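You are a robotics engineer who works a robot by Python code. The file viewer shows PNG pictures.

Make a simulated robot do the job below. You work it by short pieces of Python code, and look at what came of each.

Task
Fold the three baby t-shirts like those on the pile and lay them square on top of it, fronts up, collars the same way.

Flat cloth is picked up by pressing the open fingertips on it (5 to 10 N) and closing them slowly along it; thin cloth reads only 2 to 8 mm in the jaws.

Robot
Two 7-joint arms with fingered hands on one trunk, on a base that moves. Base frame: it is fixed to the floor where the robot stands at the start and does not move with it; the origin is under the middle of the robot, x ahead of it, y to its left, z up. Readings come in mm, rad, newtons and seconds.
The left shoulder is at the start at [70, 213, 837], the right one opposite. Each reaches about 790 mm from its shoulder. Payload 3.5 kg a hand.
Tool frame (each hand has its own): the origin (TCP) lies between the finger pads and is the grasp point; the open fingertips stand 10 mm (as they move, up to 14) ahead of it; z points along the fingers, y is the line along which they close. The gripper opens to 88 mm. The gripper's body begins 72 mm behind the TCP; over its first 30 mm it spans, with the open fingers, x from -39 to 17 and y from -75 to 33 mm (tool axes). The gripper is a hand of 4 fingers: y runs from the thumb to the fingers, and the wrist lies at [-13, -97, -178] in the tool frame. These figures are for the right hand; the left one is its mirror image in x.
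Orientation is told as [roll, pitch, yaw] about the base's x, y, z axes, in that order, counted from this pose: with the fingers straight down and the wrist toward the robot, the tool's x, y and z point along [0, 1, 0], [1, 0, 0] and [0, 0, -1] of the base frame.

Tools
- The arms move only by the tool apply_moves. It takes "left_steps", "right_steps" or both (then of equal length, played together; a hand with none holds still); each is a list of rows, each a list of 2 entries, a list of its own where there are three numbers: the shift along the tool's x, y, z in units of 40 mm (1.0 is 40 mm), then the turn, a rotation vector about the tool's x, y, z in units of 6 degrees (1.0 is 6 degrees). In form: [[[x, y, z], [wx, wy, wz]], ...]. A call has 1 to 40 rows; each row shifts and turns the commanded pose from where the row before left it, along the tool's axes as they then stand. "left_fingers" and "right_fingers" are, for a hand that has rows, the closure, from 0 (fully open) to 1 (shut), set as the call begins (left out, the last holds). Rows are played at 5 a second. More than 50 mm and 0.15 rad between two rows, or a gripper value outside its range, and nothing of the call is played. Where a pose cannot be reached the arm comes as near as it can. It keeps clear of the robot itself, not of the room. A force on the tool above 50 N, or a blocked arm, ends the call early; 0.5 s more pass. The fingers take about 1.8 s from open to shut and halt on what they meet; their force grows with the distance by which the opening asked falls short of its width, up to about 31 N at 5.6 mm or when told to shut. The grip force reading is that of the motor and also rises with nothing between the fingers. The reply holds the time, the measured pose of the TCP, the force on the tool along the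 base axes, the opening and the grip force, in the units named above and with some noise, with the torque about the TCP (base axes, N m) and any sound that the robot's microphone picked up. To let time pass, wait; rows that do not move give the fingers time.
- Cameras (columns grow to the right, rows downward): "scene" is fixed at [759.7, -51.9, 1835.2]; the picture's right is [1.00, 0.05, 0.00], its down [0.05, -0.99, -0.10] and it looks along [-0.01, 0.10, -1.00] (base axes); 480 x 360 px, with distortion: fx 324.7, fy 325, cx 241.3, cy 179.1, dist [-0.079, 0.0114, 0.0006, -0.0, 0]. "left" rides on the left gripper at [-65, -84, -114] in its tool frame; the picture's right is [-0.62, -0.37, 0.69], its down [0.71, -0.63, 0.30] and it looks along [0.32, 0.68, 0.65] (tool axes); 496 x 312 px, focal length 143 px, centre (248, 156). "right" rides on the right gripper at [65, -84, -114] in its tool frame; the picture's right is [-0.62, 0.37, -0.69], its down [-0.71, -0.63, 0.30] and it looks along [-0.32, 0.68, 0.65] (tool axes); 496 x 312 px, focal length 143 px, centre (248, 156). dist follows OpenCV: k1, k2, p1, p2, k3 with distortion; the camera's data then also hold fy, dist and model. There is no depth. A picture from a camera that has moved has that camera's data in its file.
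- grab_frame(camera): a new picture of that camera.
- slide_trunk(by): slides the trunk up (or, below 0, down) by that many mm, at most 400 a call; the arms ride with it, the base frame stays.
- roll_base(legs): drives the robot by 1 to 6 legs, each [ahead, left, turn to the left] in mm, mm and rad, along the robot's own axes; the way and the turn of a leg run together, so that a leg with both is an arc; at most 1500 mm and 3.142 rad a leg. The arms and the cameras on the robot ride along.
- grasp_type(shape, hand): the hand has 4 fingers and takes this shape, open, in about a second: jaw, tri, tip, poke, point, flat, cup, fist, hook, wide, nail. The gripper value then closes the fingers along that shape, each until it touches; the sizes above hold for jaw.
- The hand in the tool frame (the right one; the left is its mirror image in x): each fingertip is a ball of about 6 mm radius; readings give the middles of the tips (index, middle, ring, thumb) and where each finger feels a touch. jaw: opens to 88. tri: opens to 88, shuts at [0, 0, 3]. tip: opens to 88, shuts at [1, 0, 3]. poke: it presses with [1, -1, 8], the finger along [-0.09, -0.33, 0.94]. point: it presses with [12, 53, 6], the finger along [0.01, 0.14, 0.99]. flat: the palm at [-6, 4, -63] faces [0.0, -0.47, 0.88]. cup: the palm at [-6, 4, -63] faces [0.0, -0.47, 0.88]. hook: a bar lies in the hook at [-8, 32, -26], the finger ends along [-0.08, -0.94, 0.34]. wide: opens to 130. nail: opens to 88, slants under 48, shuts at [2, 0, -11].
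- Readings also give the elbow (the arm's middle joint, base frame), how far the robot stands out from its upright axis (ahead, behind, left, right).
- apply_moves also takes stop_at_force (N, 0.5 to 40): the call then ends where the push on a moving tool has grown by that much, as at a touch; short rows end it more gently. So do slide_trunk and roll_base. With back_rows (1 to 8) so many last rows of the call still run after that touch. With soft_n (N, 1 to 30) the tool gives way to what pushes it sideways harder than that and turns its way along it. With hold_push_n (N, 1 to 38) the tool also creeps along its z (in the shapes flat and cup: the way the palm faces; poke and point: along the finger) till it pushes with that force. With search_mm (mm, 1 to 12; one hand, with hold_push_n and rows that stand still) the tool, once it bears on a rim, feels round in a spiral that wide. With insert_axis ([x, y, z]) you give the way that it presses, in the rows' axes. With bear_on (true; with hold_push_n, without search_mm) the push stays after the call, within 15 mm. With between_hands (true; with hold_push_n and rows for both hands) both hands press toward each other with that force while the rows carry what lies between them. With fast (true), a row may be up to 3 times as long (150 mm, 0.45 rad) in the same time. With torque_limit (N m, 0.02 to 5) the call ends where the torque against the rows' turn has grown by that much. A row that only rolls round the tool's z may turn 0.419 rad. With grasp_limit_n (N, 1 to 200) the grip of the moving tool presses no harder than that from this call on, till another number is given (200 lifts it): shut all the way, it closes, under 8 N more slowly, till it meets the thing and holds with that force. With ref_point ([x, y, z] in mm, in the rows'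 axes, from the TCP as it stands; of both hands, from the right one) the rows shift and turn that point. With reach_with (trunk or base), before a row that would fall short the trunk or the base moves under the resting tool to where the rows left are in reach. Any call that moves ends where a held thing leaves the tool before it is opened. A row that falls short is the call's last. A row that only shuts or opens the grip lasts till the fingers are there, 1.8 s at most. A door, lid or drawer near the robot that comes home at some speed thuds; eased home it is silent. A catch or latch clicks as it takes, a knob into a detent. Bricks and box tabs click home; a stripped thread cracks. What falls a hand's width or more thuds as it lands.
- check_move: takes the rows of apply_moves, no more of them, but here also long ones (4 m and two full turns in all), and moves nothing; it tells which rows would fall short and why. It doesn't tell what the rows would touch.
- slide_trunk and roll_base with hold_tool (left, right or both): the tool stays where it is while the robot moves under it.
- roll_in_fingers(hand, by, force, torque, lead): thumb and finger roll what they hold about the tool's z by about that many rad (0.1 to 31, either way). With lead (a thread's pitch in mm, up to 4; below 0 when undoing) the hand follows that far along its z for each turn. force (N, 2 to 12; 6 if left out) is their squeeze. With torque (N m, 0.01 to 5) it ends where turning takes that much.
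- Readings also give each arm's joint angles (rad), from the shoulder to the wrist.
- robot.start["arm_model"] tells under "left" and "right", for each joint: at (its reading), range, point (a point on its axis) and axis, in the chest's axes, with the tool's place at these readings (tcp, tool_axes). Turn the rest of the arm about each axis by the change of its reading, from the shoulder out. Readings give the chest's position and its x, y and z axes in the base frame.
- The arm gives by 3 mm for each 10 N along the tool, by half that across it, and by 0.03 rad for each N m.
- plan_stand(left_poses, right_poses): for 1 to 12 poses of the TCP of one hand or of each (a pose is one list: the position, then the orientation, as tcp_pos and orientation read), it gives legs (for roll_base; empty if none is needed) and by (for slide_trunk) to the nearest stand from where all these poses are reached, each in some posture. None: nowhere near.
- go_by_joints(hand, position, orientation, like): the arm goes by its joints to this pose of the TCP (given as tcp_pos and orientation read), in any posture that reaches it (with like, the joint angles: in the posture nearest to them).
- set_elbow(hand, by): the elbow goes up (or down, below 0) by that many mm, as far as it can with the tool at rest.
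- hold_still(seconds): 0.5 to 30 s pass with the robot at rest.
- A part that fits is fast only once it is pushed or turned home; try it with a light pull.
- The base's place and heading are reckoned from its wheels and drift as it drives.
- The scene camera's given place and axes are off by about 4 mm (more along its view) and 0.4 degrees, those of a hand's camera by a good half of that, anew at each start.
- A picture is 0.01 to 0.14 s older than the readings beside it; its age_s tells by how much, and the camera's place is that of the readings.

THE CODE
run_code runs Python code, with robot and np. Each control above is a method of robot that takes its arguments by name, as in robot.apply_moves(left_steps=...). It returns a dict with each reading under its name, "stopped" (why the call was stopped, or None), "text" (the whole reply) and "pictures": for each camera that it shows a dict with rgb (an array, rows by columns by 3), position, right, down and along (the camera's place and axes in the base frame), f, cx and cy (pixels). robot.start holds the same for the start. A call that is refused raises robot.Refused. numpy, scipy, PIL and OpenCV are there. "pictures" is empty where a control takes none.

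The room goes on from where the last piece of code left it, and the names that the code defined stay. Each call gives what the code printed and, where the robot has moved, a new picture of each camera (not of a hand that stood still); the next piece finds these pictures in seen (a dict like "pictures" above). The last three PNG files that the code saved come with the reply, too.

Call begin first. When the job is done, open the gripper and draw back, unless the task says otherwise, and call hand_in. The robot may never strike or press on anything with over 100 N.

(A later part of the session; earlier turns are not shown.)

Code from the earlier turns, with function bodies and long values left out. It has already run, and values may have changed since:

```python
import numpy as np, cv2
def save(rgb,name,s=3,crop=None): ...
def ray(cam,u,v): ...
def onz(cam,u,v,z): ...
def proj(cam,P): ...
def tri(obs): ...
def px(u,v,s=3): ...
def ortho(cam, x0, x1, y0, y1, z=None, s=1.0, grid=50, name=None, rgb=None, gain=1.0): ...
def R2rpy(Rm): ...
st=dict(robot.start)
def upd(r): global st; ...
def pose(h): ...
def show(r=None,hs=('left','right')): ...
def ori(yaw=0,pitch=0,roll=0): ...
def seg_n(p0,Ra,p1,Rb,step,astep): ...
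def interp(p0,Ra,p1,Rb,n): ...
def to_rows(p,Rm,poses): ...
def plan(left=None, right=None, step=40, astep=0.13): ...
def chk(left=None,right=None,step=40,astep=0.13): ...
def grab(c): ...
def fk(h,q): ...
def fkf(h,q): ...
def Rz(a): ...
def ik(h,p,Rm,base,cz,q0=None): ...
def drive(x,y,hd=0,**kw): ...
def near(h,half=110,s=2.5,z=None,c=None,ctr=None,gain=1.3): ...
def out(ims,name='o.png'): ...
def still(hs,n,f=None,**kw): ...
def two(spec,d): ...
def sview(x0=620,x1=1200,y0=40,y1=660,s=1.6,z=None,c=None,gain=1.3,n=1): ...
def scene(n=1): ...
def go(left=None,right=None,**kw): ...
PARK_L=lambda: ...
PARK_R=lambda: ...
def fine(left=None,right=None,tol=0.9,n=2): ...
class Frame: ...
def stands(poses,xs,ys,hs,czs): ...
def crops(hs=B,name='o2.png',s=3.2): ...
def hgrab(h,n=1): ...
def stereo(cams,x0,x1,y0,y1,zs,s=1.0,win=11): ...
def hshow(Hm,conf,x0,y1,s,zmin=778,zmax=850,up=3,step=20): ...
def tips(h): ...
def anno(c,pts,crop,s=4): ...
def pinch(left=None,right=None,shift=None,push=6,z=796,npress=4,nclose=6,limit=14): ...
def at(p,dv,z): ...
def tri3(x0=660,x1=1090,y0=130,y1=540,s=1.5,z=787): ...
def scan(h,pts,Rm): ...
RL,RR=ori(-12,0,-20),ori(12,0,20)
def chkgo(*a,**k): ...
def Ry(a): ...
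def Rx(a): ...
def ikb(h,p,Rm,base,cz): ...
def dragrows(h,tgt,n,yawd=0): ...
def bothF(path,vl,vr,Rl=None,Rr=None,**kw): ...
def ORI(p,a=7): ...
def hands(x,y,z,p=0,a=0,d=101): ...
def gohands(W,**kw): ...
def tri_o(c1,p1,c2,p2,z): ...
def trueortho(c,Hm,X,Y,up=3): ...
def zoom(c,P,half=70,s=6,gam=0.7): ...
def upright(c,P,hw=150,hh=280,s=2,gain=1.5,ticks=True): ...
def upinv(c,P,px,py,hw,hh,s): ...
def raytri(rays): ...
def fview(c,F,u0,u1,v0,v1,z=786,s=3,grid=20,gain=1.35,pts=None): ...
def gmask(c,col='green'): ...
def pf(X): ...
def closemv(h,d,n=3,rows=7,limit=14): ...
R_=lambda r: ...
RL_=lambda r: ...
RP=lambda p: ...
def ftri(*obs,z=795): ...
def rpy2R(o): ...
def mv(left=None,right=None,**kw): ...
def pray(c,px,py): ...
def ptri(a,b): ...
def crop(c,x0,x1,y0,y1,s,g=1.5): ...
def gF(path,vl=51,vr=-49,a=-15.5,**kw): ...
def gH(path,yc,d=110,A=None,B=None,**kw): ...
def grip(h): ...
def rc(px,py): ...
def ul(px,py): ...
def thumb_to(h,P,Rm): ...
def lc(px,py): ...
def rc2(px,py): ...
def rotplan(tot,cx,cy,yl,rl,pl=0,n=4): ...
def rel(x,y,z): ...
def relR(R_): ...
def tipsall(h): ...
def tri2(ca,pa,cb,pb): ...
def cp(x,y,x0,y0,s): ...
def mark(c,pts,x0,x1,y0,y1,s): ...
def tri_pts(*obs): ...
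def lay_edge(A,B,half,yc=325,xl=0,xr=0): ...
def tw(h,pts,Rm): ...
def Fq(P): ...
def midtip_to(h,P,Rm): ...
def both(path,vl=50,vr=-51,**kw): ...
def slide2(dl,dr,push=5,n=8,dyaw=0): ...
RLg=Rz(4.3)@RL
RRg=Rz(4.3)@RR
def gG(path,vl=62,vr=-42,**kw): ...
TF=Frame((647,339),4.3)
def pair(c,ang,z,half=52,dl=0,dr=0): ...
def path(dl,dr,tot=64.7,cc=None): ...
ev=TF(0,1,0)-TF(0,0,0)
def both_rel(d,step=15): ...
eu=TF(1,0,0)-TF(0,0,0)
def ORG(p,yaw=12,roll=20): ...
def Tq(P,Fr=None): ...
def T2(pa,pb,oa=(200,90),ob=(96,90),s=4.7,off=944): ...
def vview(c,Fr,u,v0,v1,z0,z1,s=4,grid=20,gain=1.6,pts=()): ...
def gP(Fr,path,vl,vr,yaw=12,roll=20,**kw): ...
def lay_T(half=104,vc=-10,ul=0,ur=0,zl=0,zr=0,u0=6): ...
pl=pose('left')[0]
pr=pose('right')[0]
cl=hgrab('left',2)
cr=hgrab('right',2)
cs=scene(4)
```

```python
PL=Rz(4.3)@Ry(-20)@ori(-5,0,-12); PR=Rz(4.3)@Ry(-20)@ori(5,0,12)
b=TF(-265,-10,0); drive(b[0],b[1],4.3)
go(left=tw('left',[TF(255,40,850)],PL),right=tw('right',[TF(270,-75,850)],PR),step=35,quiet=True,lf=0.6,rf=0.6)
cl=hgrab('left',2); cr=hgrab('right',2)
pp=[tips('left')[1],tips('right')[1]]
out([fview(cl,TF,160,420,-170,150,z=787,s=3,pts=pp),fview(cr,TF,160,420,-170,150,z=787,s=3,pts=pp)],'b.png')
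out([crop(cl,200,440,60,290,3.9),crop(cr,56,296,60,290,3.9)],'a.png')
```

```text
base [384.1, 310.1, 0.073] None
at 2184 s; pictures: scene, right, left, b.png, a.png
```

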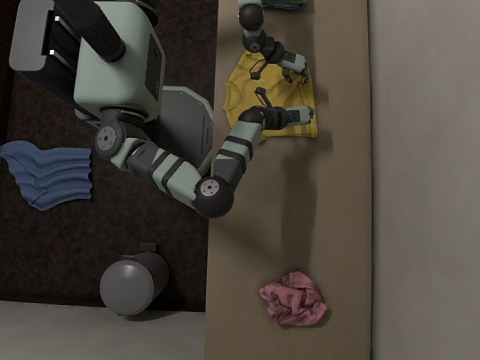

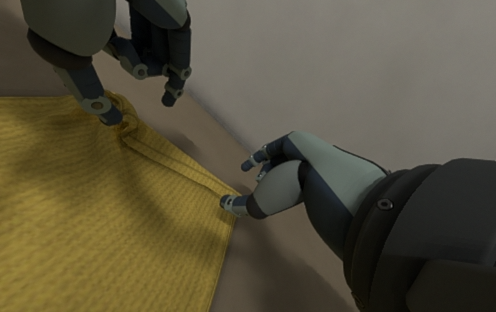

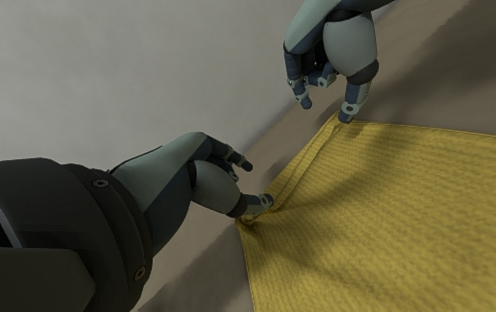

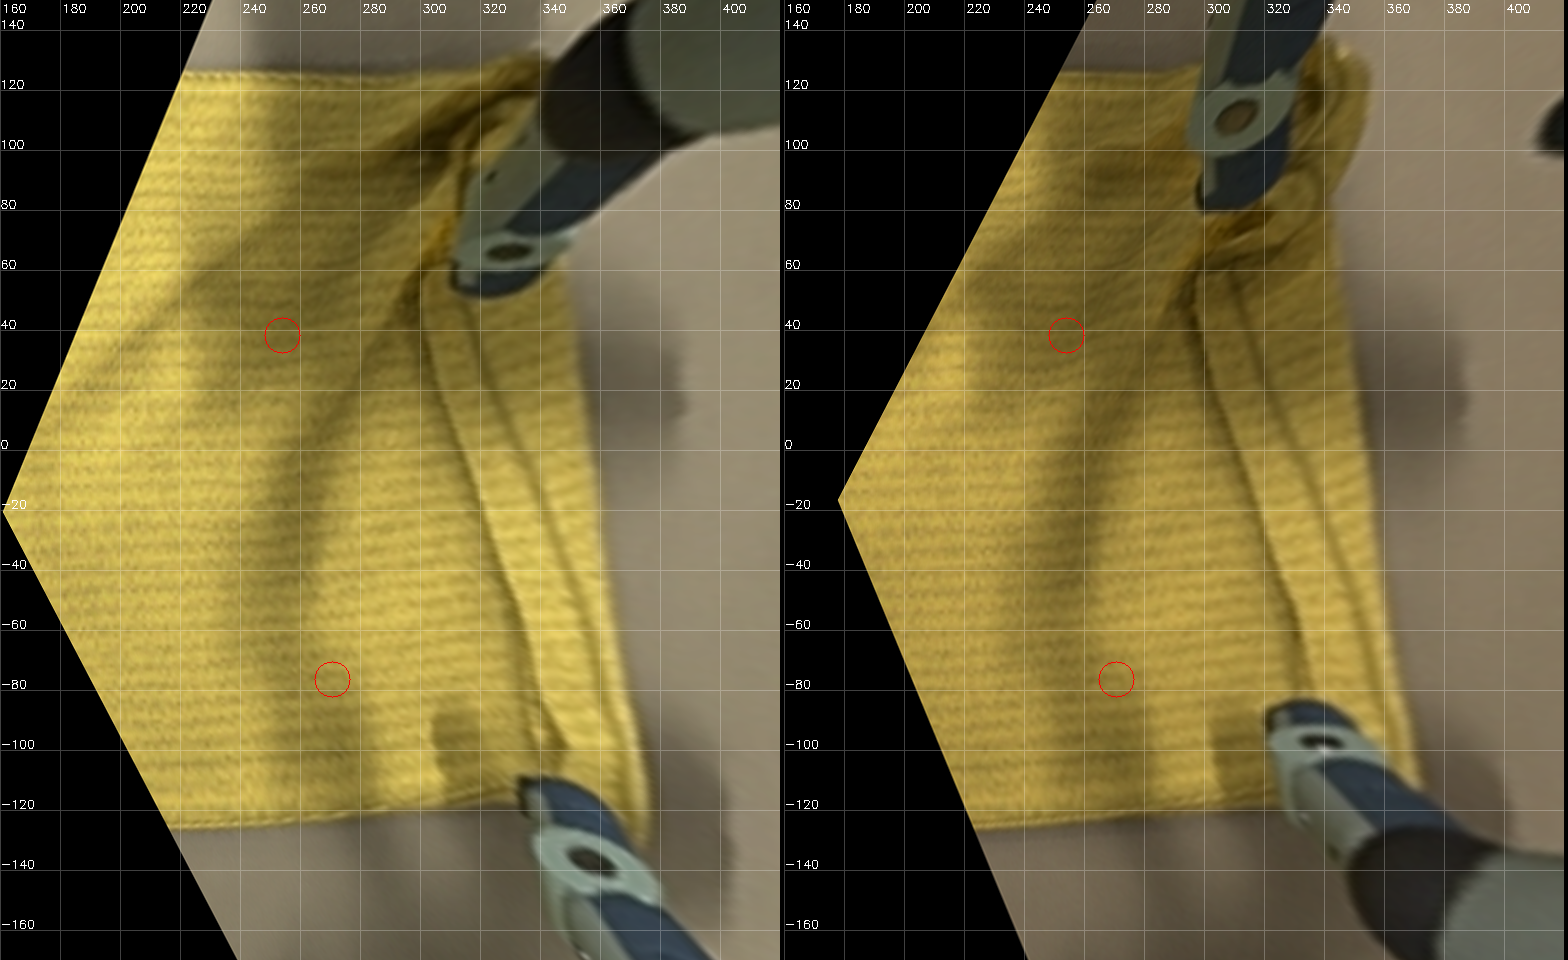

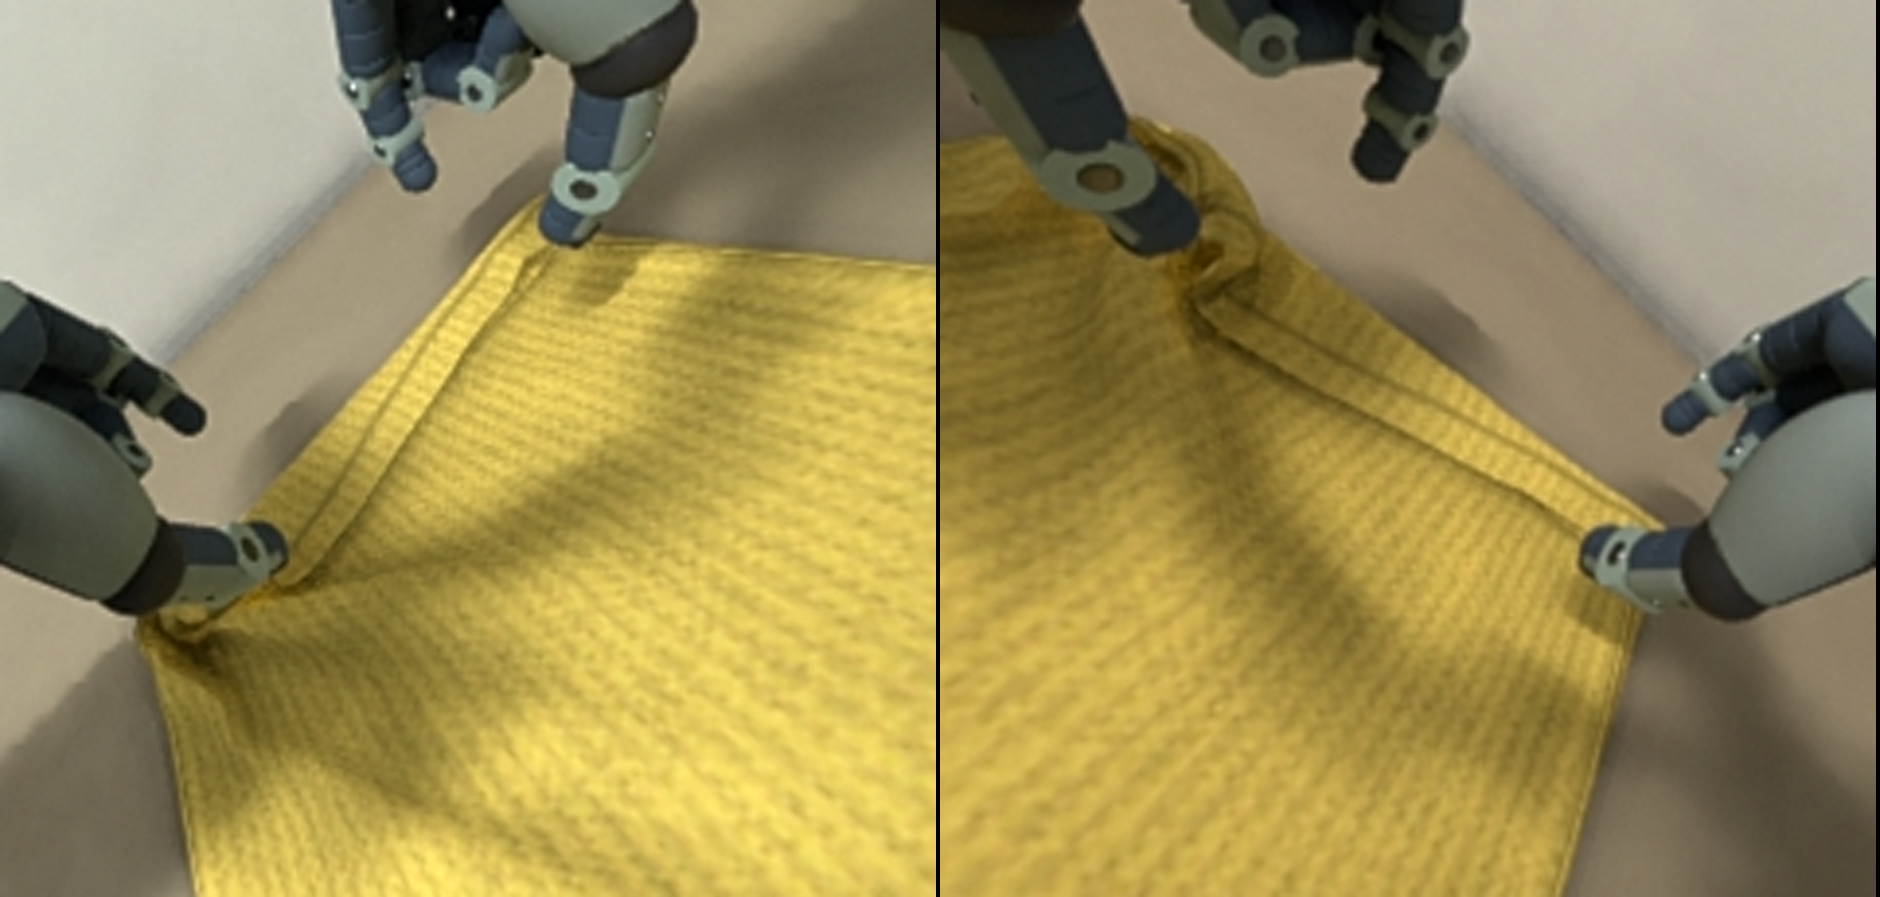

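```python
go(left=tw('left',[TF(272,30,810),TF(275,30,794)],PL),right=tw('right',[TF(300,-80,810),TF(303,-80,793)],PR),step=15,quiet=True)
go(left=tw('left',[TF(330,40,793),TF(385,52,792)],PL),right=tw('right',[TF(345,-82,793),TF(390,-84,792)],PR),step=10,quiet=True); show()
print(Tq(tips('left')[1]),Tq(tips('right')[1]))
go(left=tw('left',[TF(388,52,805),TF(320,30,860),TF(255,40,860)],PL),right=tw('right',[TF(393,-84,805),TF(320,-80,860),TF(270,-75,860)],PR),step=25,quiet=True)
cl=hgrab('left',2); cr=hgrab('right',2)
pp=[tips('left')[1],tips('right')[1]]
out([fview(cl,TF,160,420,-170,150,z=787,s=3,pts=pp),fview(cr,TF,160,420,-170,150,z=787,s=3,pts=pp)],'b.png')
out([crop(cl,200,440,60,290,3.9),crop(cr,56,296,60,290,3.9)],'a.png')
```

```text
t 2189.0 stopped None base [384.1, 310.1, 0.073] chestz 1032.9
  left [1048.3, 419.3, 802.5] [-10.4 -19.8  -1.1] F [-0.6, 0.1, -0.4] w 34.6 g 0.1
  right [1063.9, 287.9, 802.9] [  9.9 -19.8   9.9] F [-0.3, -0.8, 0.8] w 35.2 g 0.1
[383.5  51.9 791.7] [389.2 -84.5 792.5]
at 2191 s; pictures: scene, right, left, b.png, a.png
```

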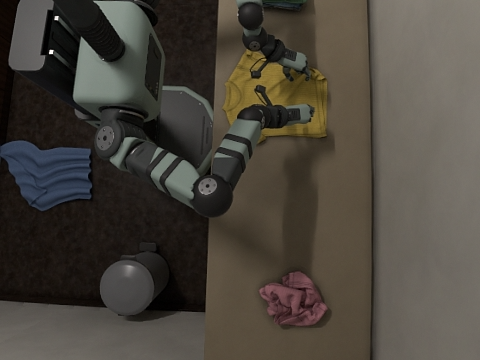

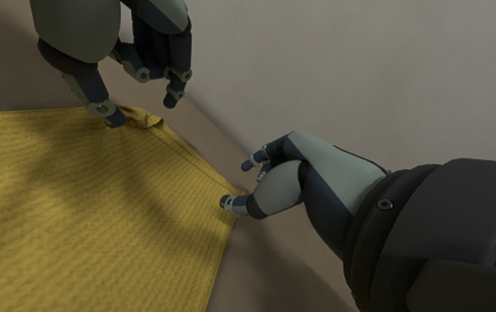

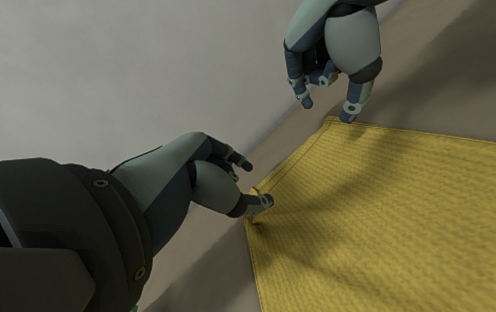

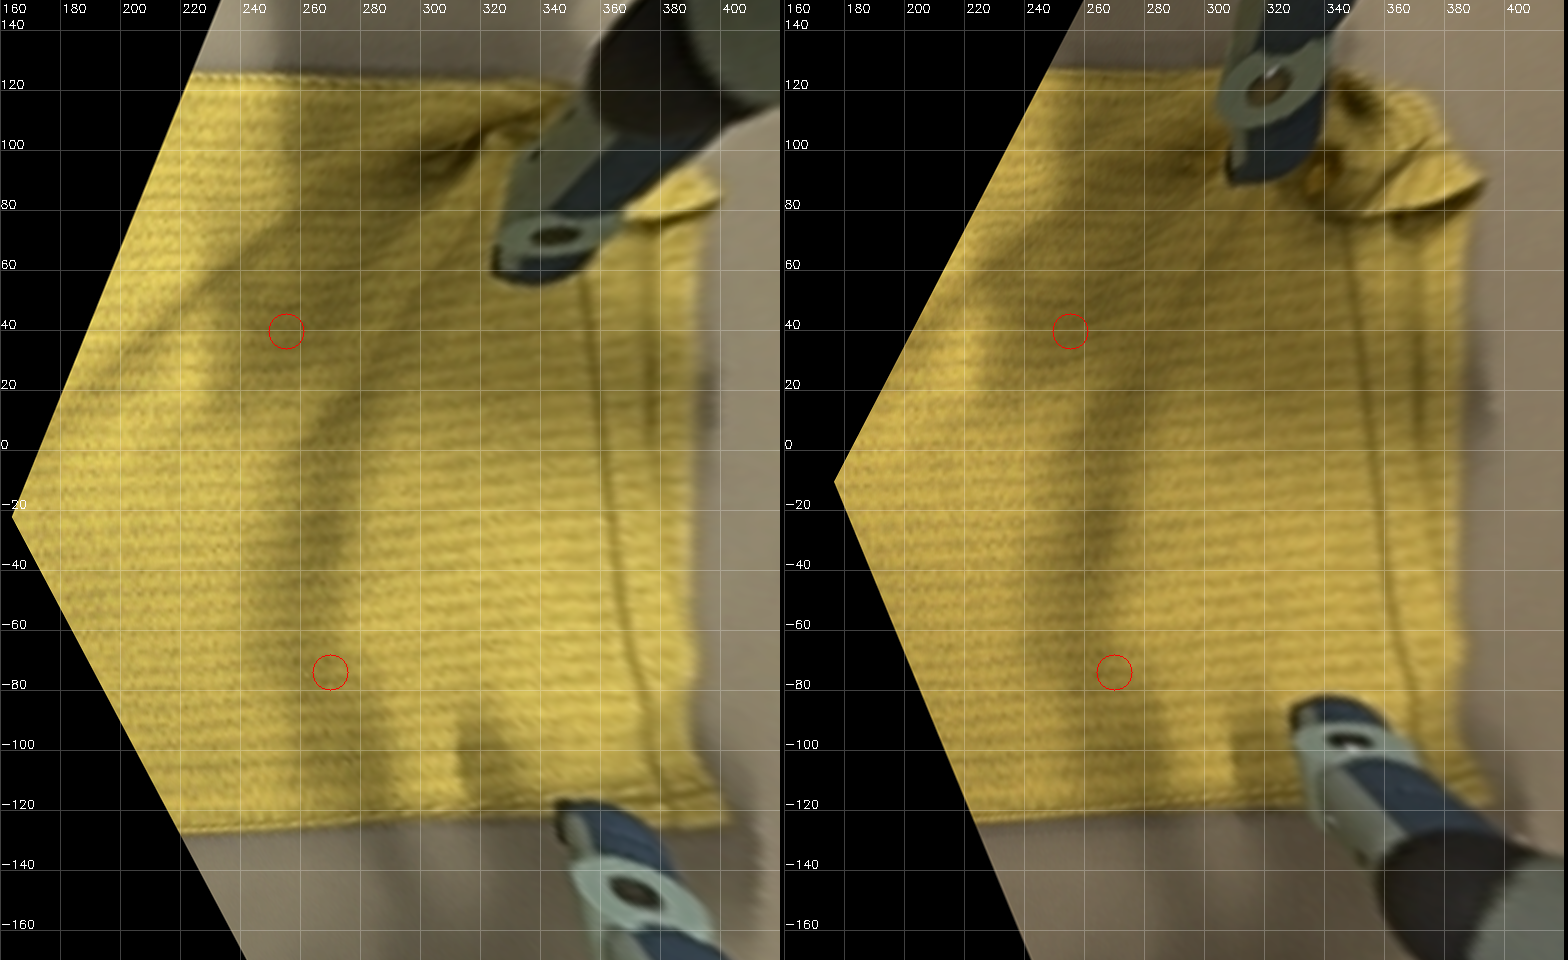

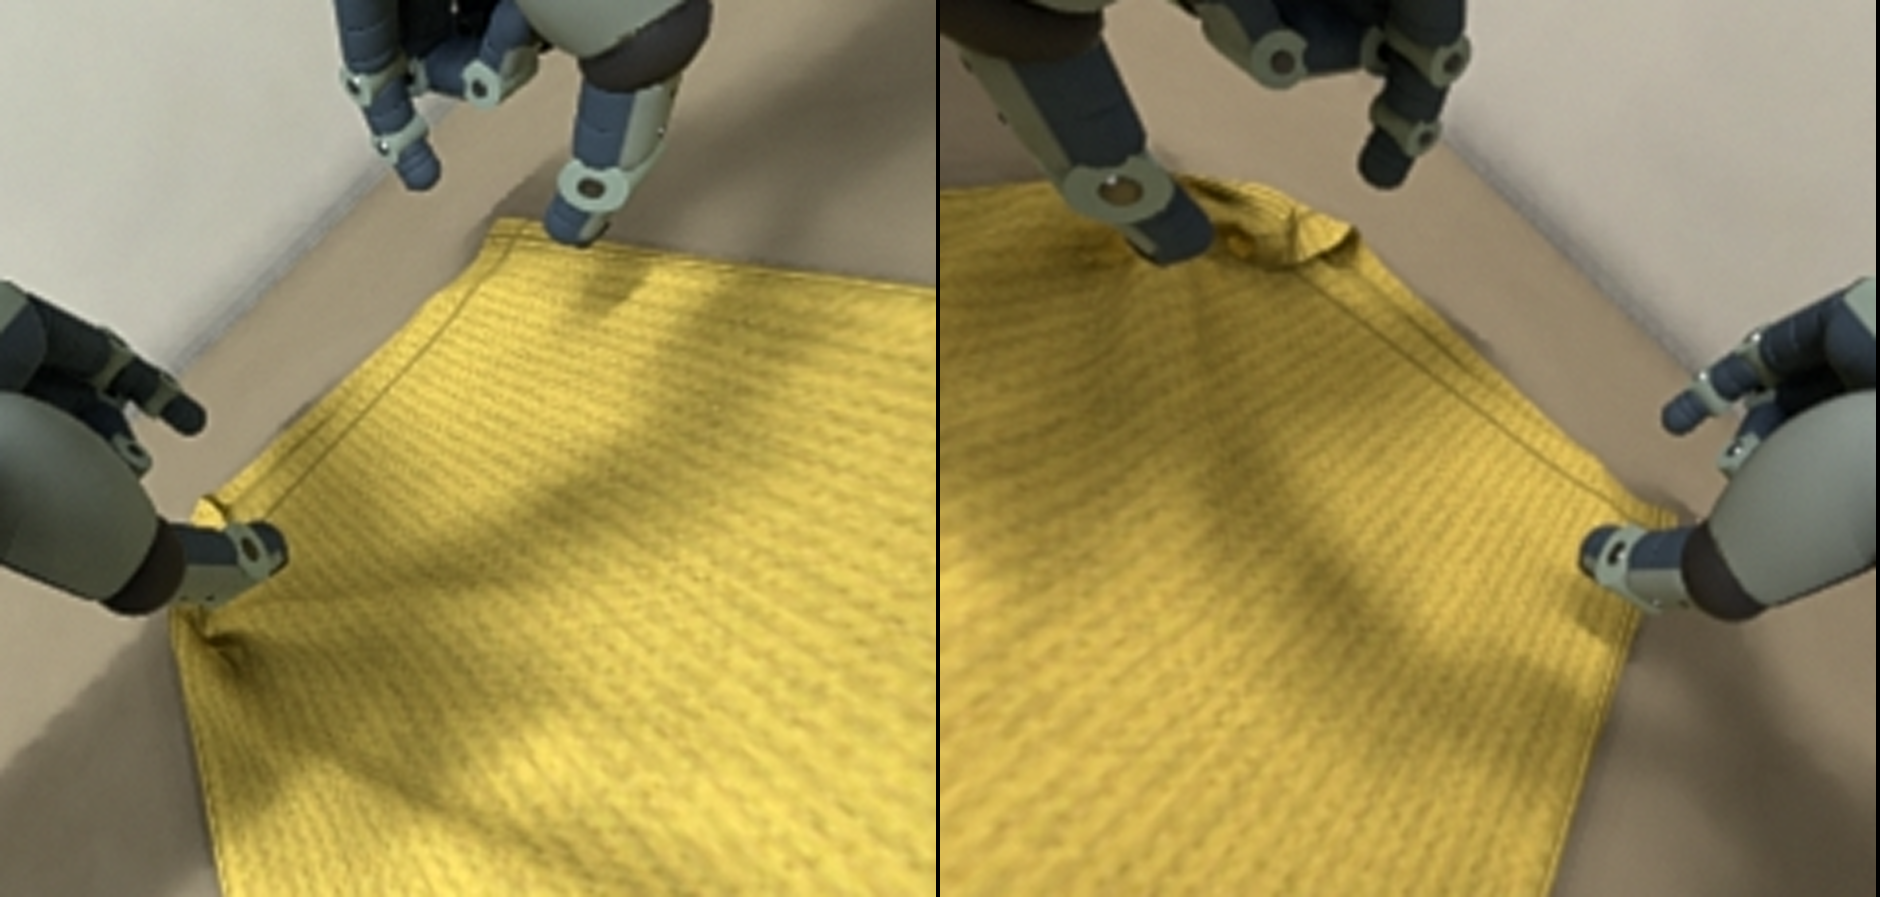

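```python
go(left=tw('left',[TF(343,52,820),TF(345,55,793)],PL),step=15,quiet=True)
go(left=tw('left',[TF(357,90,793),TF(372,130,792)],PL),step=10,quiet=True)
go(left=tw('left',[TF(374,134,805),TF(300,150,870)],PL),step=25,quiet=True)
cl=hgrab('left',2); cr=hgrab('right',2)
out([fview(cl,TF,200,420,0,170,z=787,s=4),fview(cr,TF,200,420,0,170,z=787,s=4)],'b.png')
b=TF(-330,-10,0); drive(b[0],b[1],4.3,hold_tool='both')
go(left=[(TF(150,150,880),RLg)],right=[(TF(150,-150,880),RRg)],step=35,quiet=True)
cl=hgrab('left',2); cr=hgrab('right',2)
out([fview(cl,TF,20,260,40,240,z=788,s=3.5),fview(cr,TF,20,260,-240,-40,z=788,s=3.5)],'a.png')
```

```text
base [314.4, 303.8, 0.067] None
at 2201 s; pictures: scene, right, left, b.png, a.png
```

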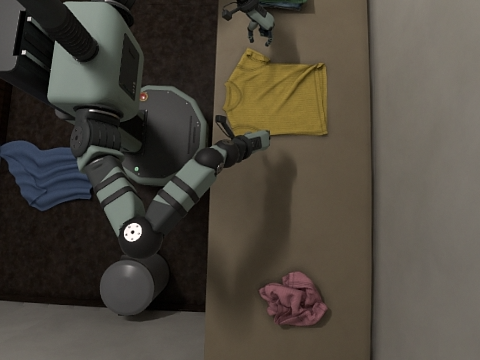

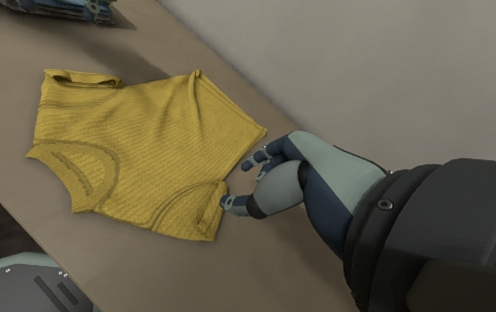

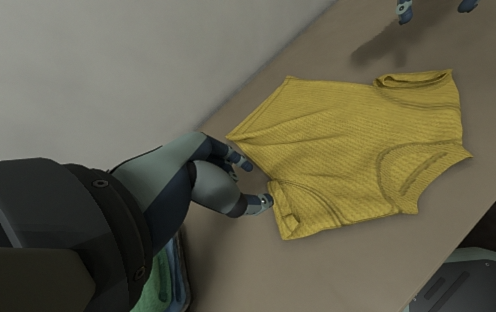

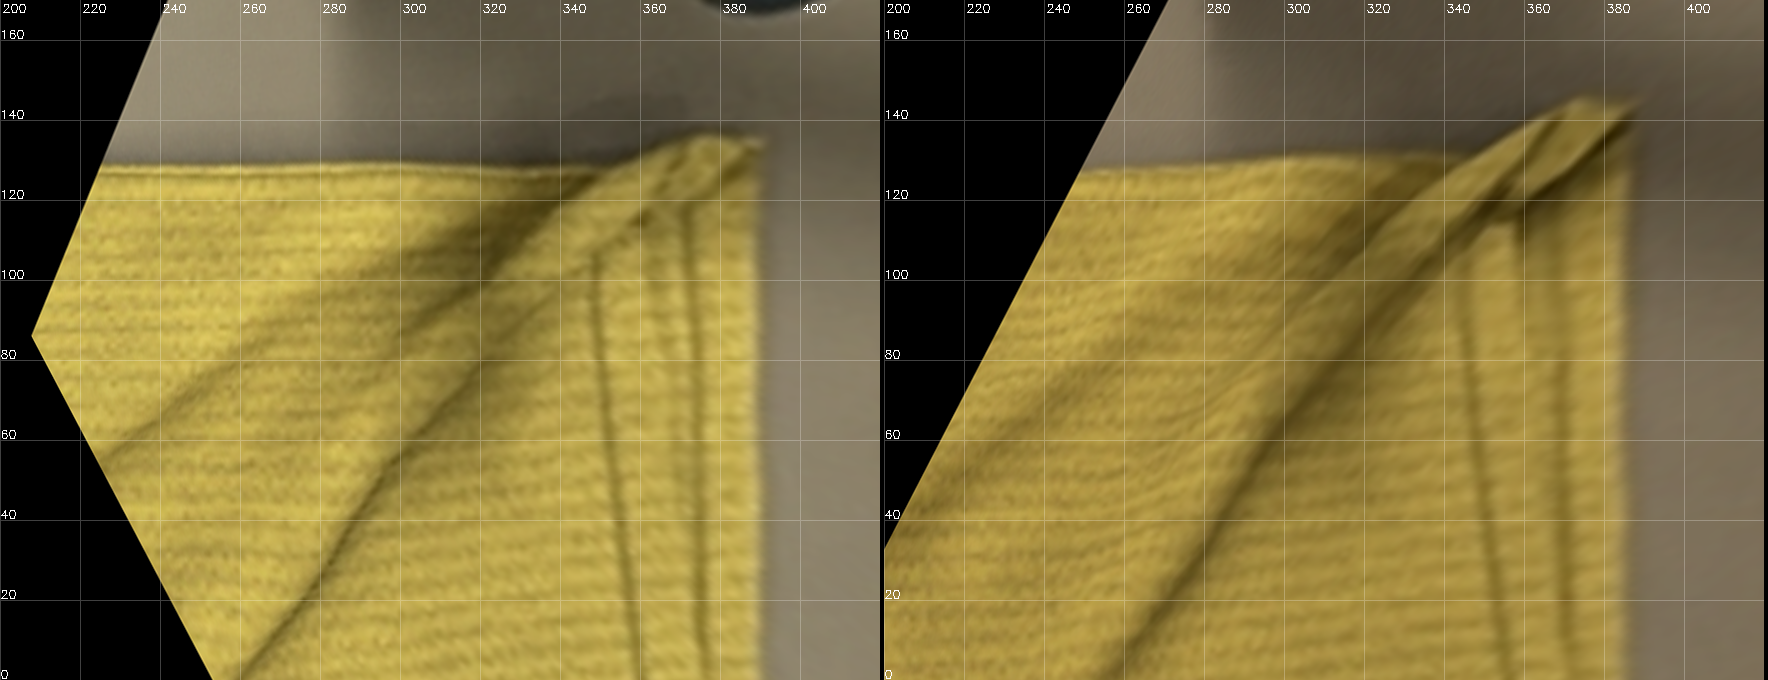

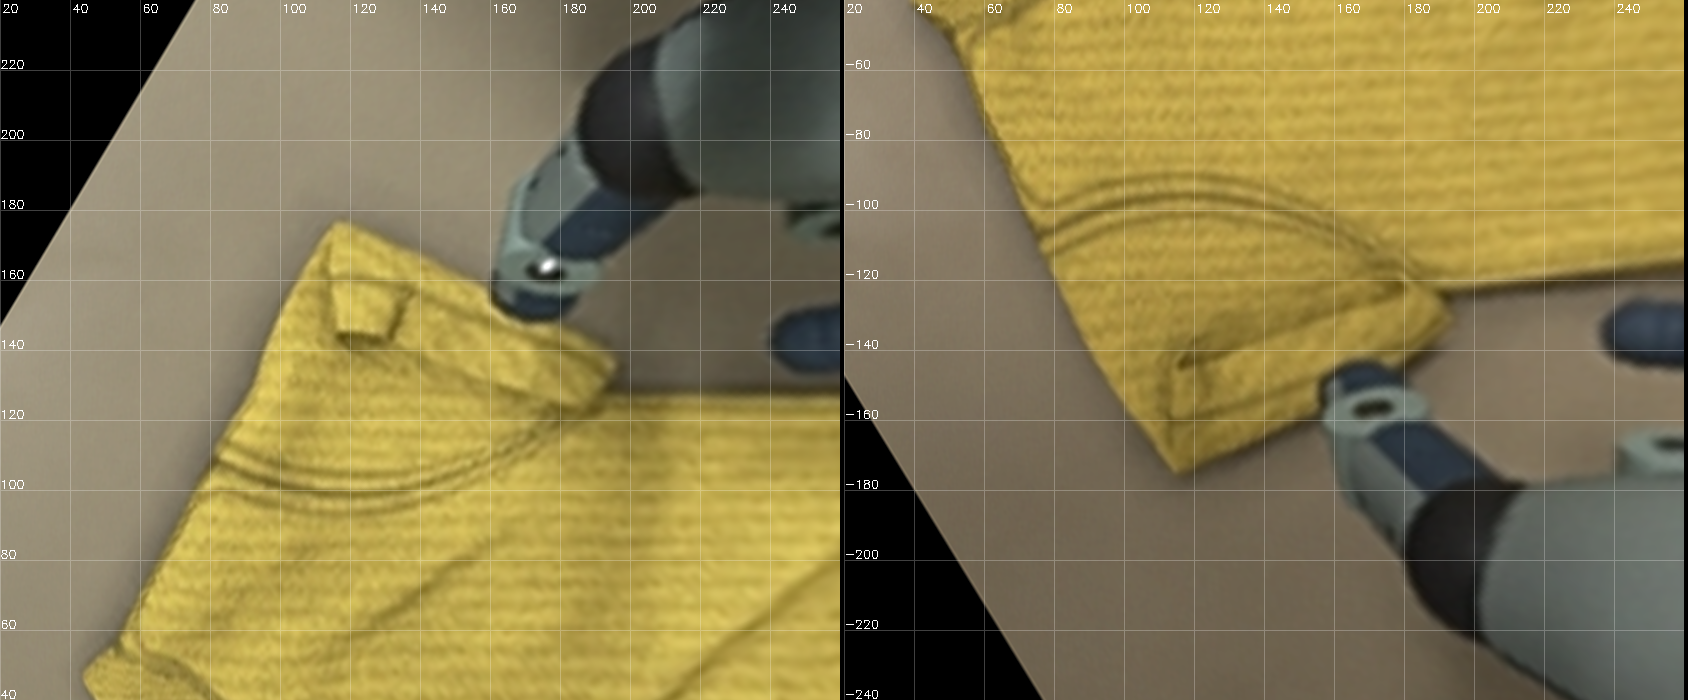

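```python
QL=Rz(4.3)@Ry(-20)@ori(-5,0,0); QR=Rz(4.3)@Ry(-20)@ori(5,0,0)
go(left=tw('left',[TF(128,112,830),TF(128,114,793)],QL),right=tw('right',[TF(128,-112,830),TF(128,-114,793)],QR),step=20,quiet=True)
go(left=tw('left',[TF(138,150,792),TF(150,190,791)],QL),right=tw('right',[TF(138,-150,792),TF(150,-188,791)],QR),step=10,quiet=True); show()
go(left=tw('left',[TF(152,196,805),TF(140,160,870)],QL),right=tw('right',[TF(152,-194,805),TF(140,-160,870)],QR),step=25,quiet=True)
cl=hgrab('left',2); cr=hgrab('right',2)
out([fview(cl,TF,60,260,40,240,z=787,s=3.5),fview(cr,TF,60,260,-240,-40,z=787,s=3.5)],'a.png')
b=TF(-265,-10,0); drive(b[0],b[1],4.3)
go(left=tw('left',[TF(268,78,840),TF(270,78,794)],PL),right=tw('right',[TF(225,-20,840),TF(228,-20,793)],PR),step=20,quiet=True)
go(left=tw('left',[TF(325,78,792),TF(380,78,792)],PL),right=tw('right',[TF(305,-20,792),TF(380,-20,792)],PR),step=10,quiet=True); show()
go(left=tw('left',[TF(383,78,805),TF(300,150,870)],PL),right=tw('right',[TF(383,-20,805),TF(300,-100,870)],PR),step=25,quiet=True)
cl=hgrab('left',2); cr=hgrab('right',2)
out([fview(cl,TF,180,420,-150,150,z=787,s=3),fview(cr,TF,180,420,-150,150,z=787,s=3)],'b.png')
```

```text
t 2204.9 stopped None base [314.6, 303.8, 0.067] chestz 1040.3
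  left [807.0, 538.8, 803.1] [  1.6 -20.5  -1.1] F [0.7, 0.0, -0.9] w 34.6 g 0.1
  right [835.5, 166.1, 802.3] [ -2.1 -20.2   9.5] F [-0.8, -0.4, 0.5] w 35.2 g 0.0
base [385.0, 309.7, 0.071] None
t 2214.3 stopped None base [385.1, 309.7, 0.071] chestz 1040.1
  left [1040.9, 445.7, 802.6] [-10.2 -19.7  -1.3] F [-0.3, 0.0, -0.3] w 34.1 g 0.1
  right [1050.8, 352.1, 802.6] [ 10.1 -19.7   9.7] F [0.0, 0.1, 0.5] w 35.2 g 0.0
at 2216 s; pictures: scene, right, left, a.png, b.png
```

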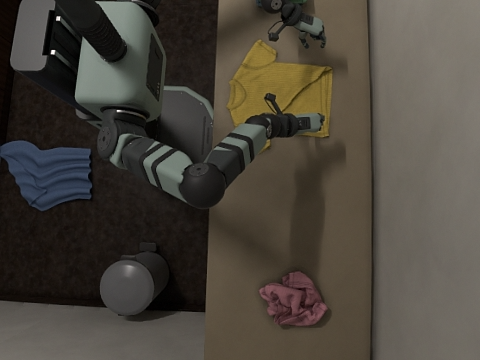

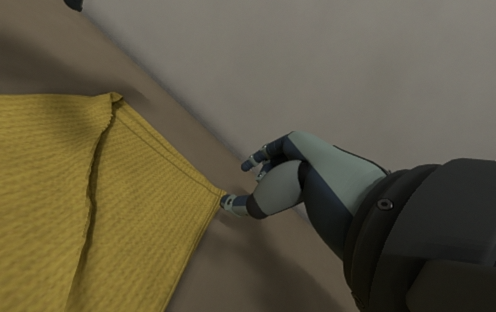

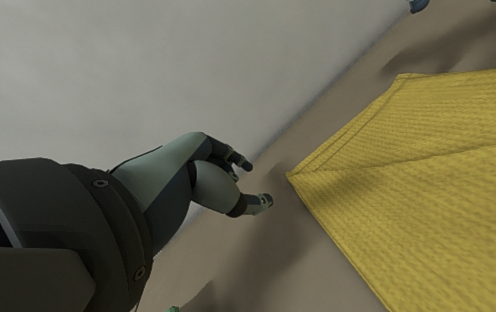

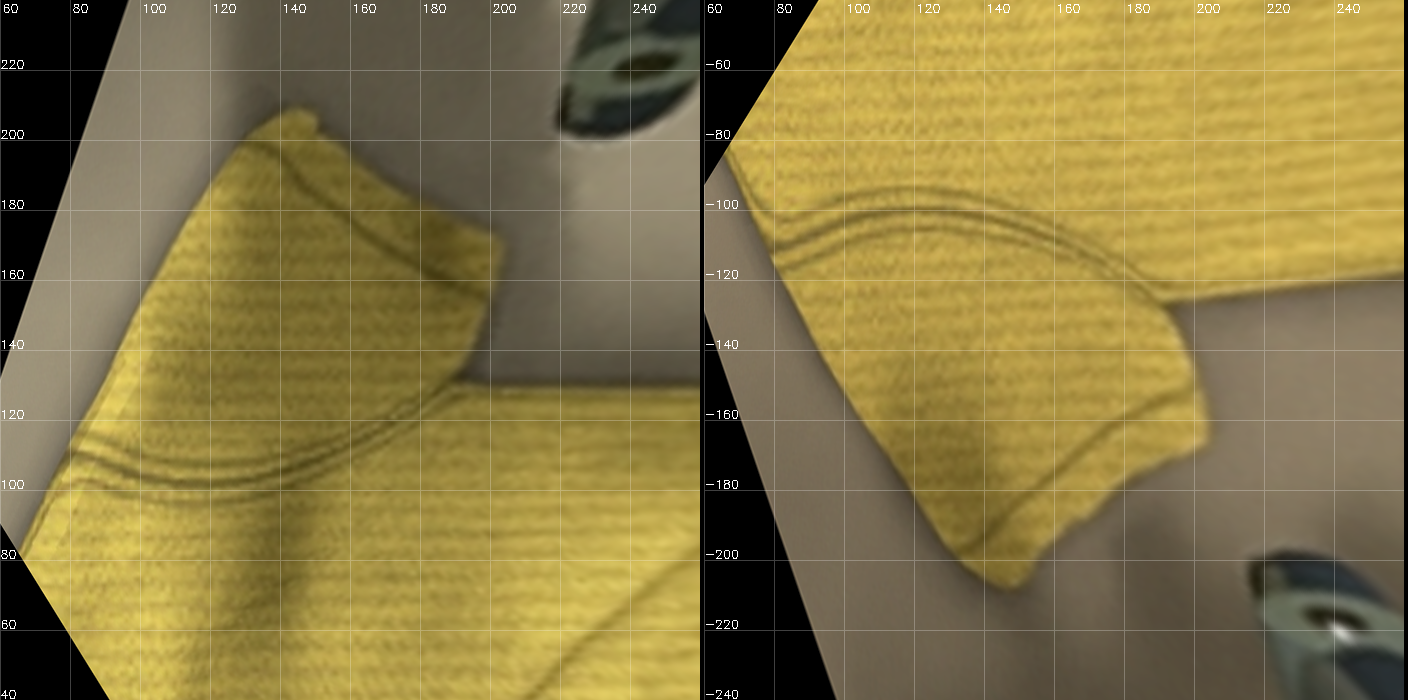

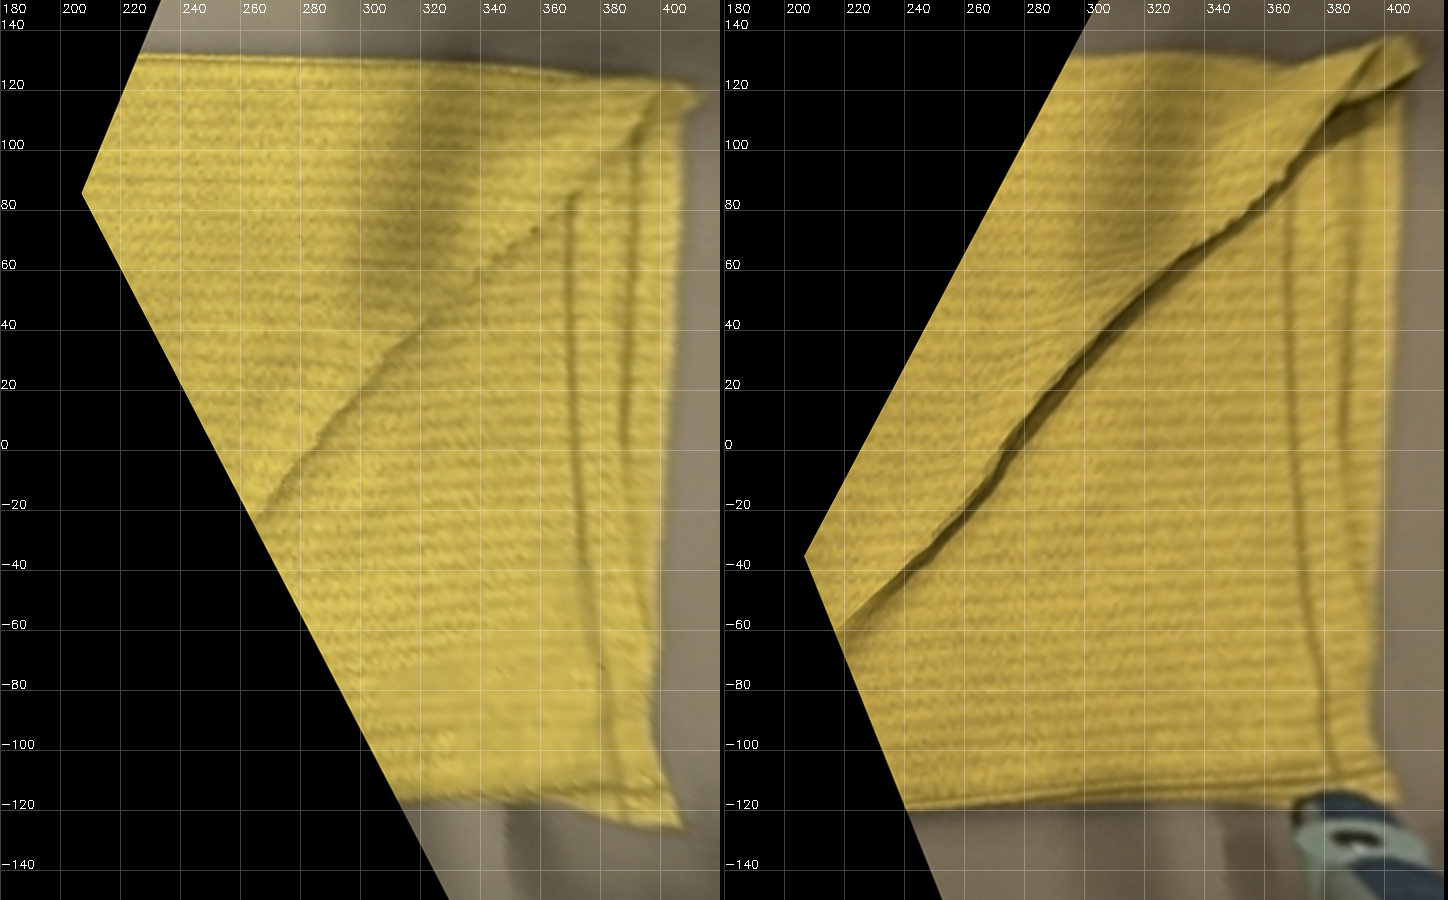

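```python
go(left=tw('left',[TF(270,85,830),TF(270,85,792)],PL),right=tw('right',[TF(340,5,830),TF(348,15,794)],PR),step=20,quiet=True)
go(left=tw('left',[TF(270,85,787)],PL),right=tw('right',[TF(348,15,789.5)],PR),step=3,quiet=True); still(('left','right'),2); show()
go(right=tw('right',[TF(372,0,789.5)],PR),step=6,quiet=True); show()
go(left=tw('left',[TF(270,85,810),TF(300,150,870)],PL),right=tw('right',[TF(372,0,810),TF(300,-100,870)],PR),step=25,quiet=True)
cl=hgrab('left',2); cr=hgrab('right',2)
out([fview(cl,TF,180,420,-150,150,z=787,s=3),fview(cr,TF,180,420,-150,150,z=787,s=3)],'b.png')
```

```text
t 2220.2 stopped None base [385.1, 309.7, 0.071] chestz 1040.8
  left [932.6, 443.9, 799.5] [-10.3 -19.9  -0.6] F [0.5, 1.1, 4.4] w 33.6 g 0.0
  right [1015.1, 384.3, 799.9] [ 10.5 -19.8   9.5] F [-0.6, -1.4, 2.1] w 35.2 g 0.1
t 2221.5 stopped None base [385.1, 309.7, 0.071] chestz 1040.8
  left [933.9, 444.0, 799.5] [-10.4 -20.1  -0.7] F [1.0, 1.0, 3.4] w 34.2 g 0.1
  right [1039.5, 369.3, 800.4] [ 10.5 -19.8   9.4] F [0.6, 0.0, 1.8] w 36.5 g 0.0
at 2223 s; pictures: scene, left, b.png
```

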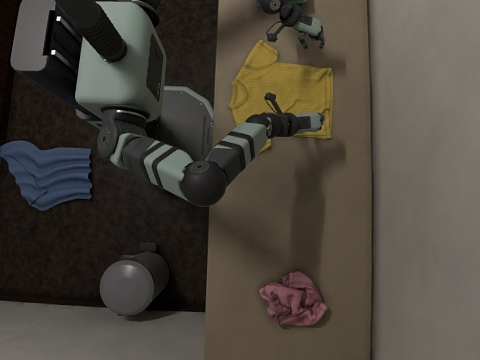

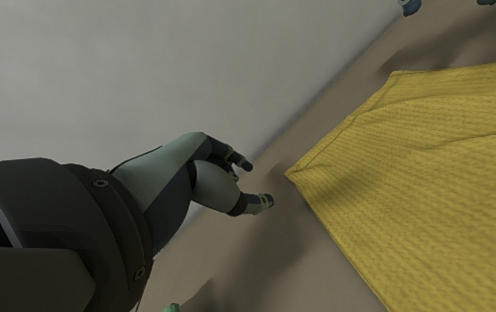

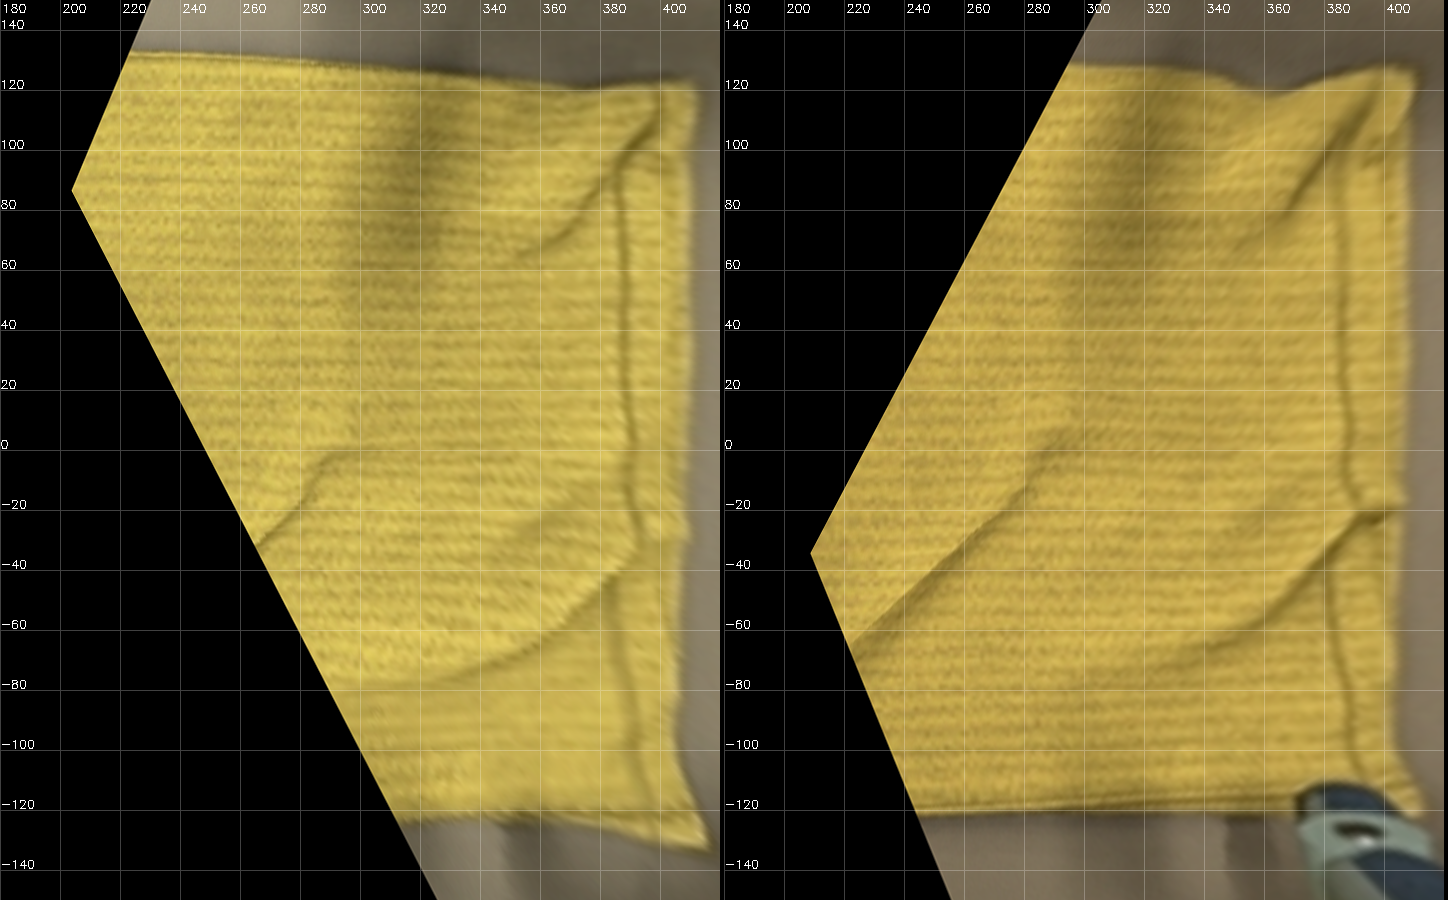

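```python
go(left=tw('left',[TF(330,70,830),TF(330,70,792)],PL),right=tw('right',[TF(360,-75,830),TF(365,-75,794)],PR),step=20,quiet=True)
go(left=tw('left',[TF(330,70,787)],PL),right=tw('right',[TF(365,-75,789.8)],PR),step=3,quiet=True)
go(right=tw('right',[TF(372,-92,789.8)],PR),step=6,quiet=True); show()
go(left=tw('left',[TF(330,70,810),TF(280,180,900),TF(200,240,930)],PL),right=tw('right',[TF(372,-92,810),TF(300,-200,900),TF(200,-290,930)],PR),step=30,quiet=True)
cs=scene(4); out([fview(cs,TF,0,440,-240,220,z=785,s=2.4)],'b.png')
```

```text
t 2227.4 stopped None base [385.1, 309.7, 0.071] chestz 1038.9
  left [992.5, 432.8, 800.0] [-10.5 -19.8  -1.3] F [0.3, -1.2, 2.6] w 34.0 g 0.0
  right [1045.8, 276.8, 802.5] [ 10.2 -20.    9.4] F [0.9, -0.4, 0.5] w 35.2 g 0.0
at 2231 s; pictures: scene, right, left, b.png
```

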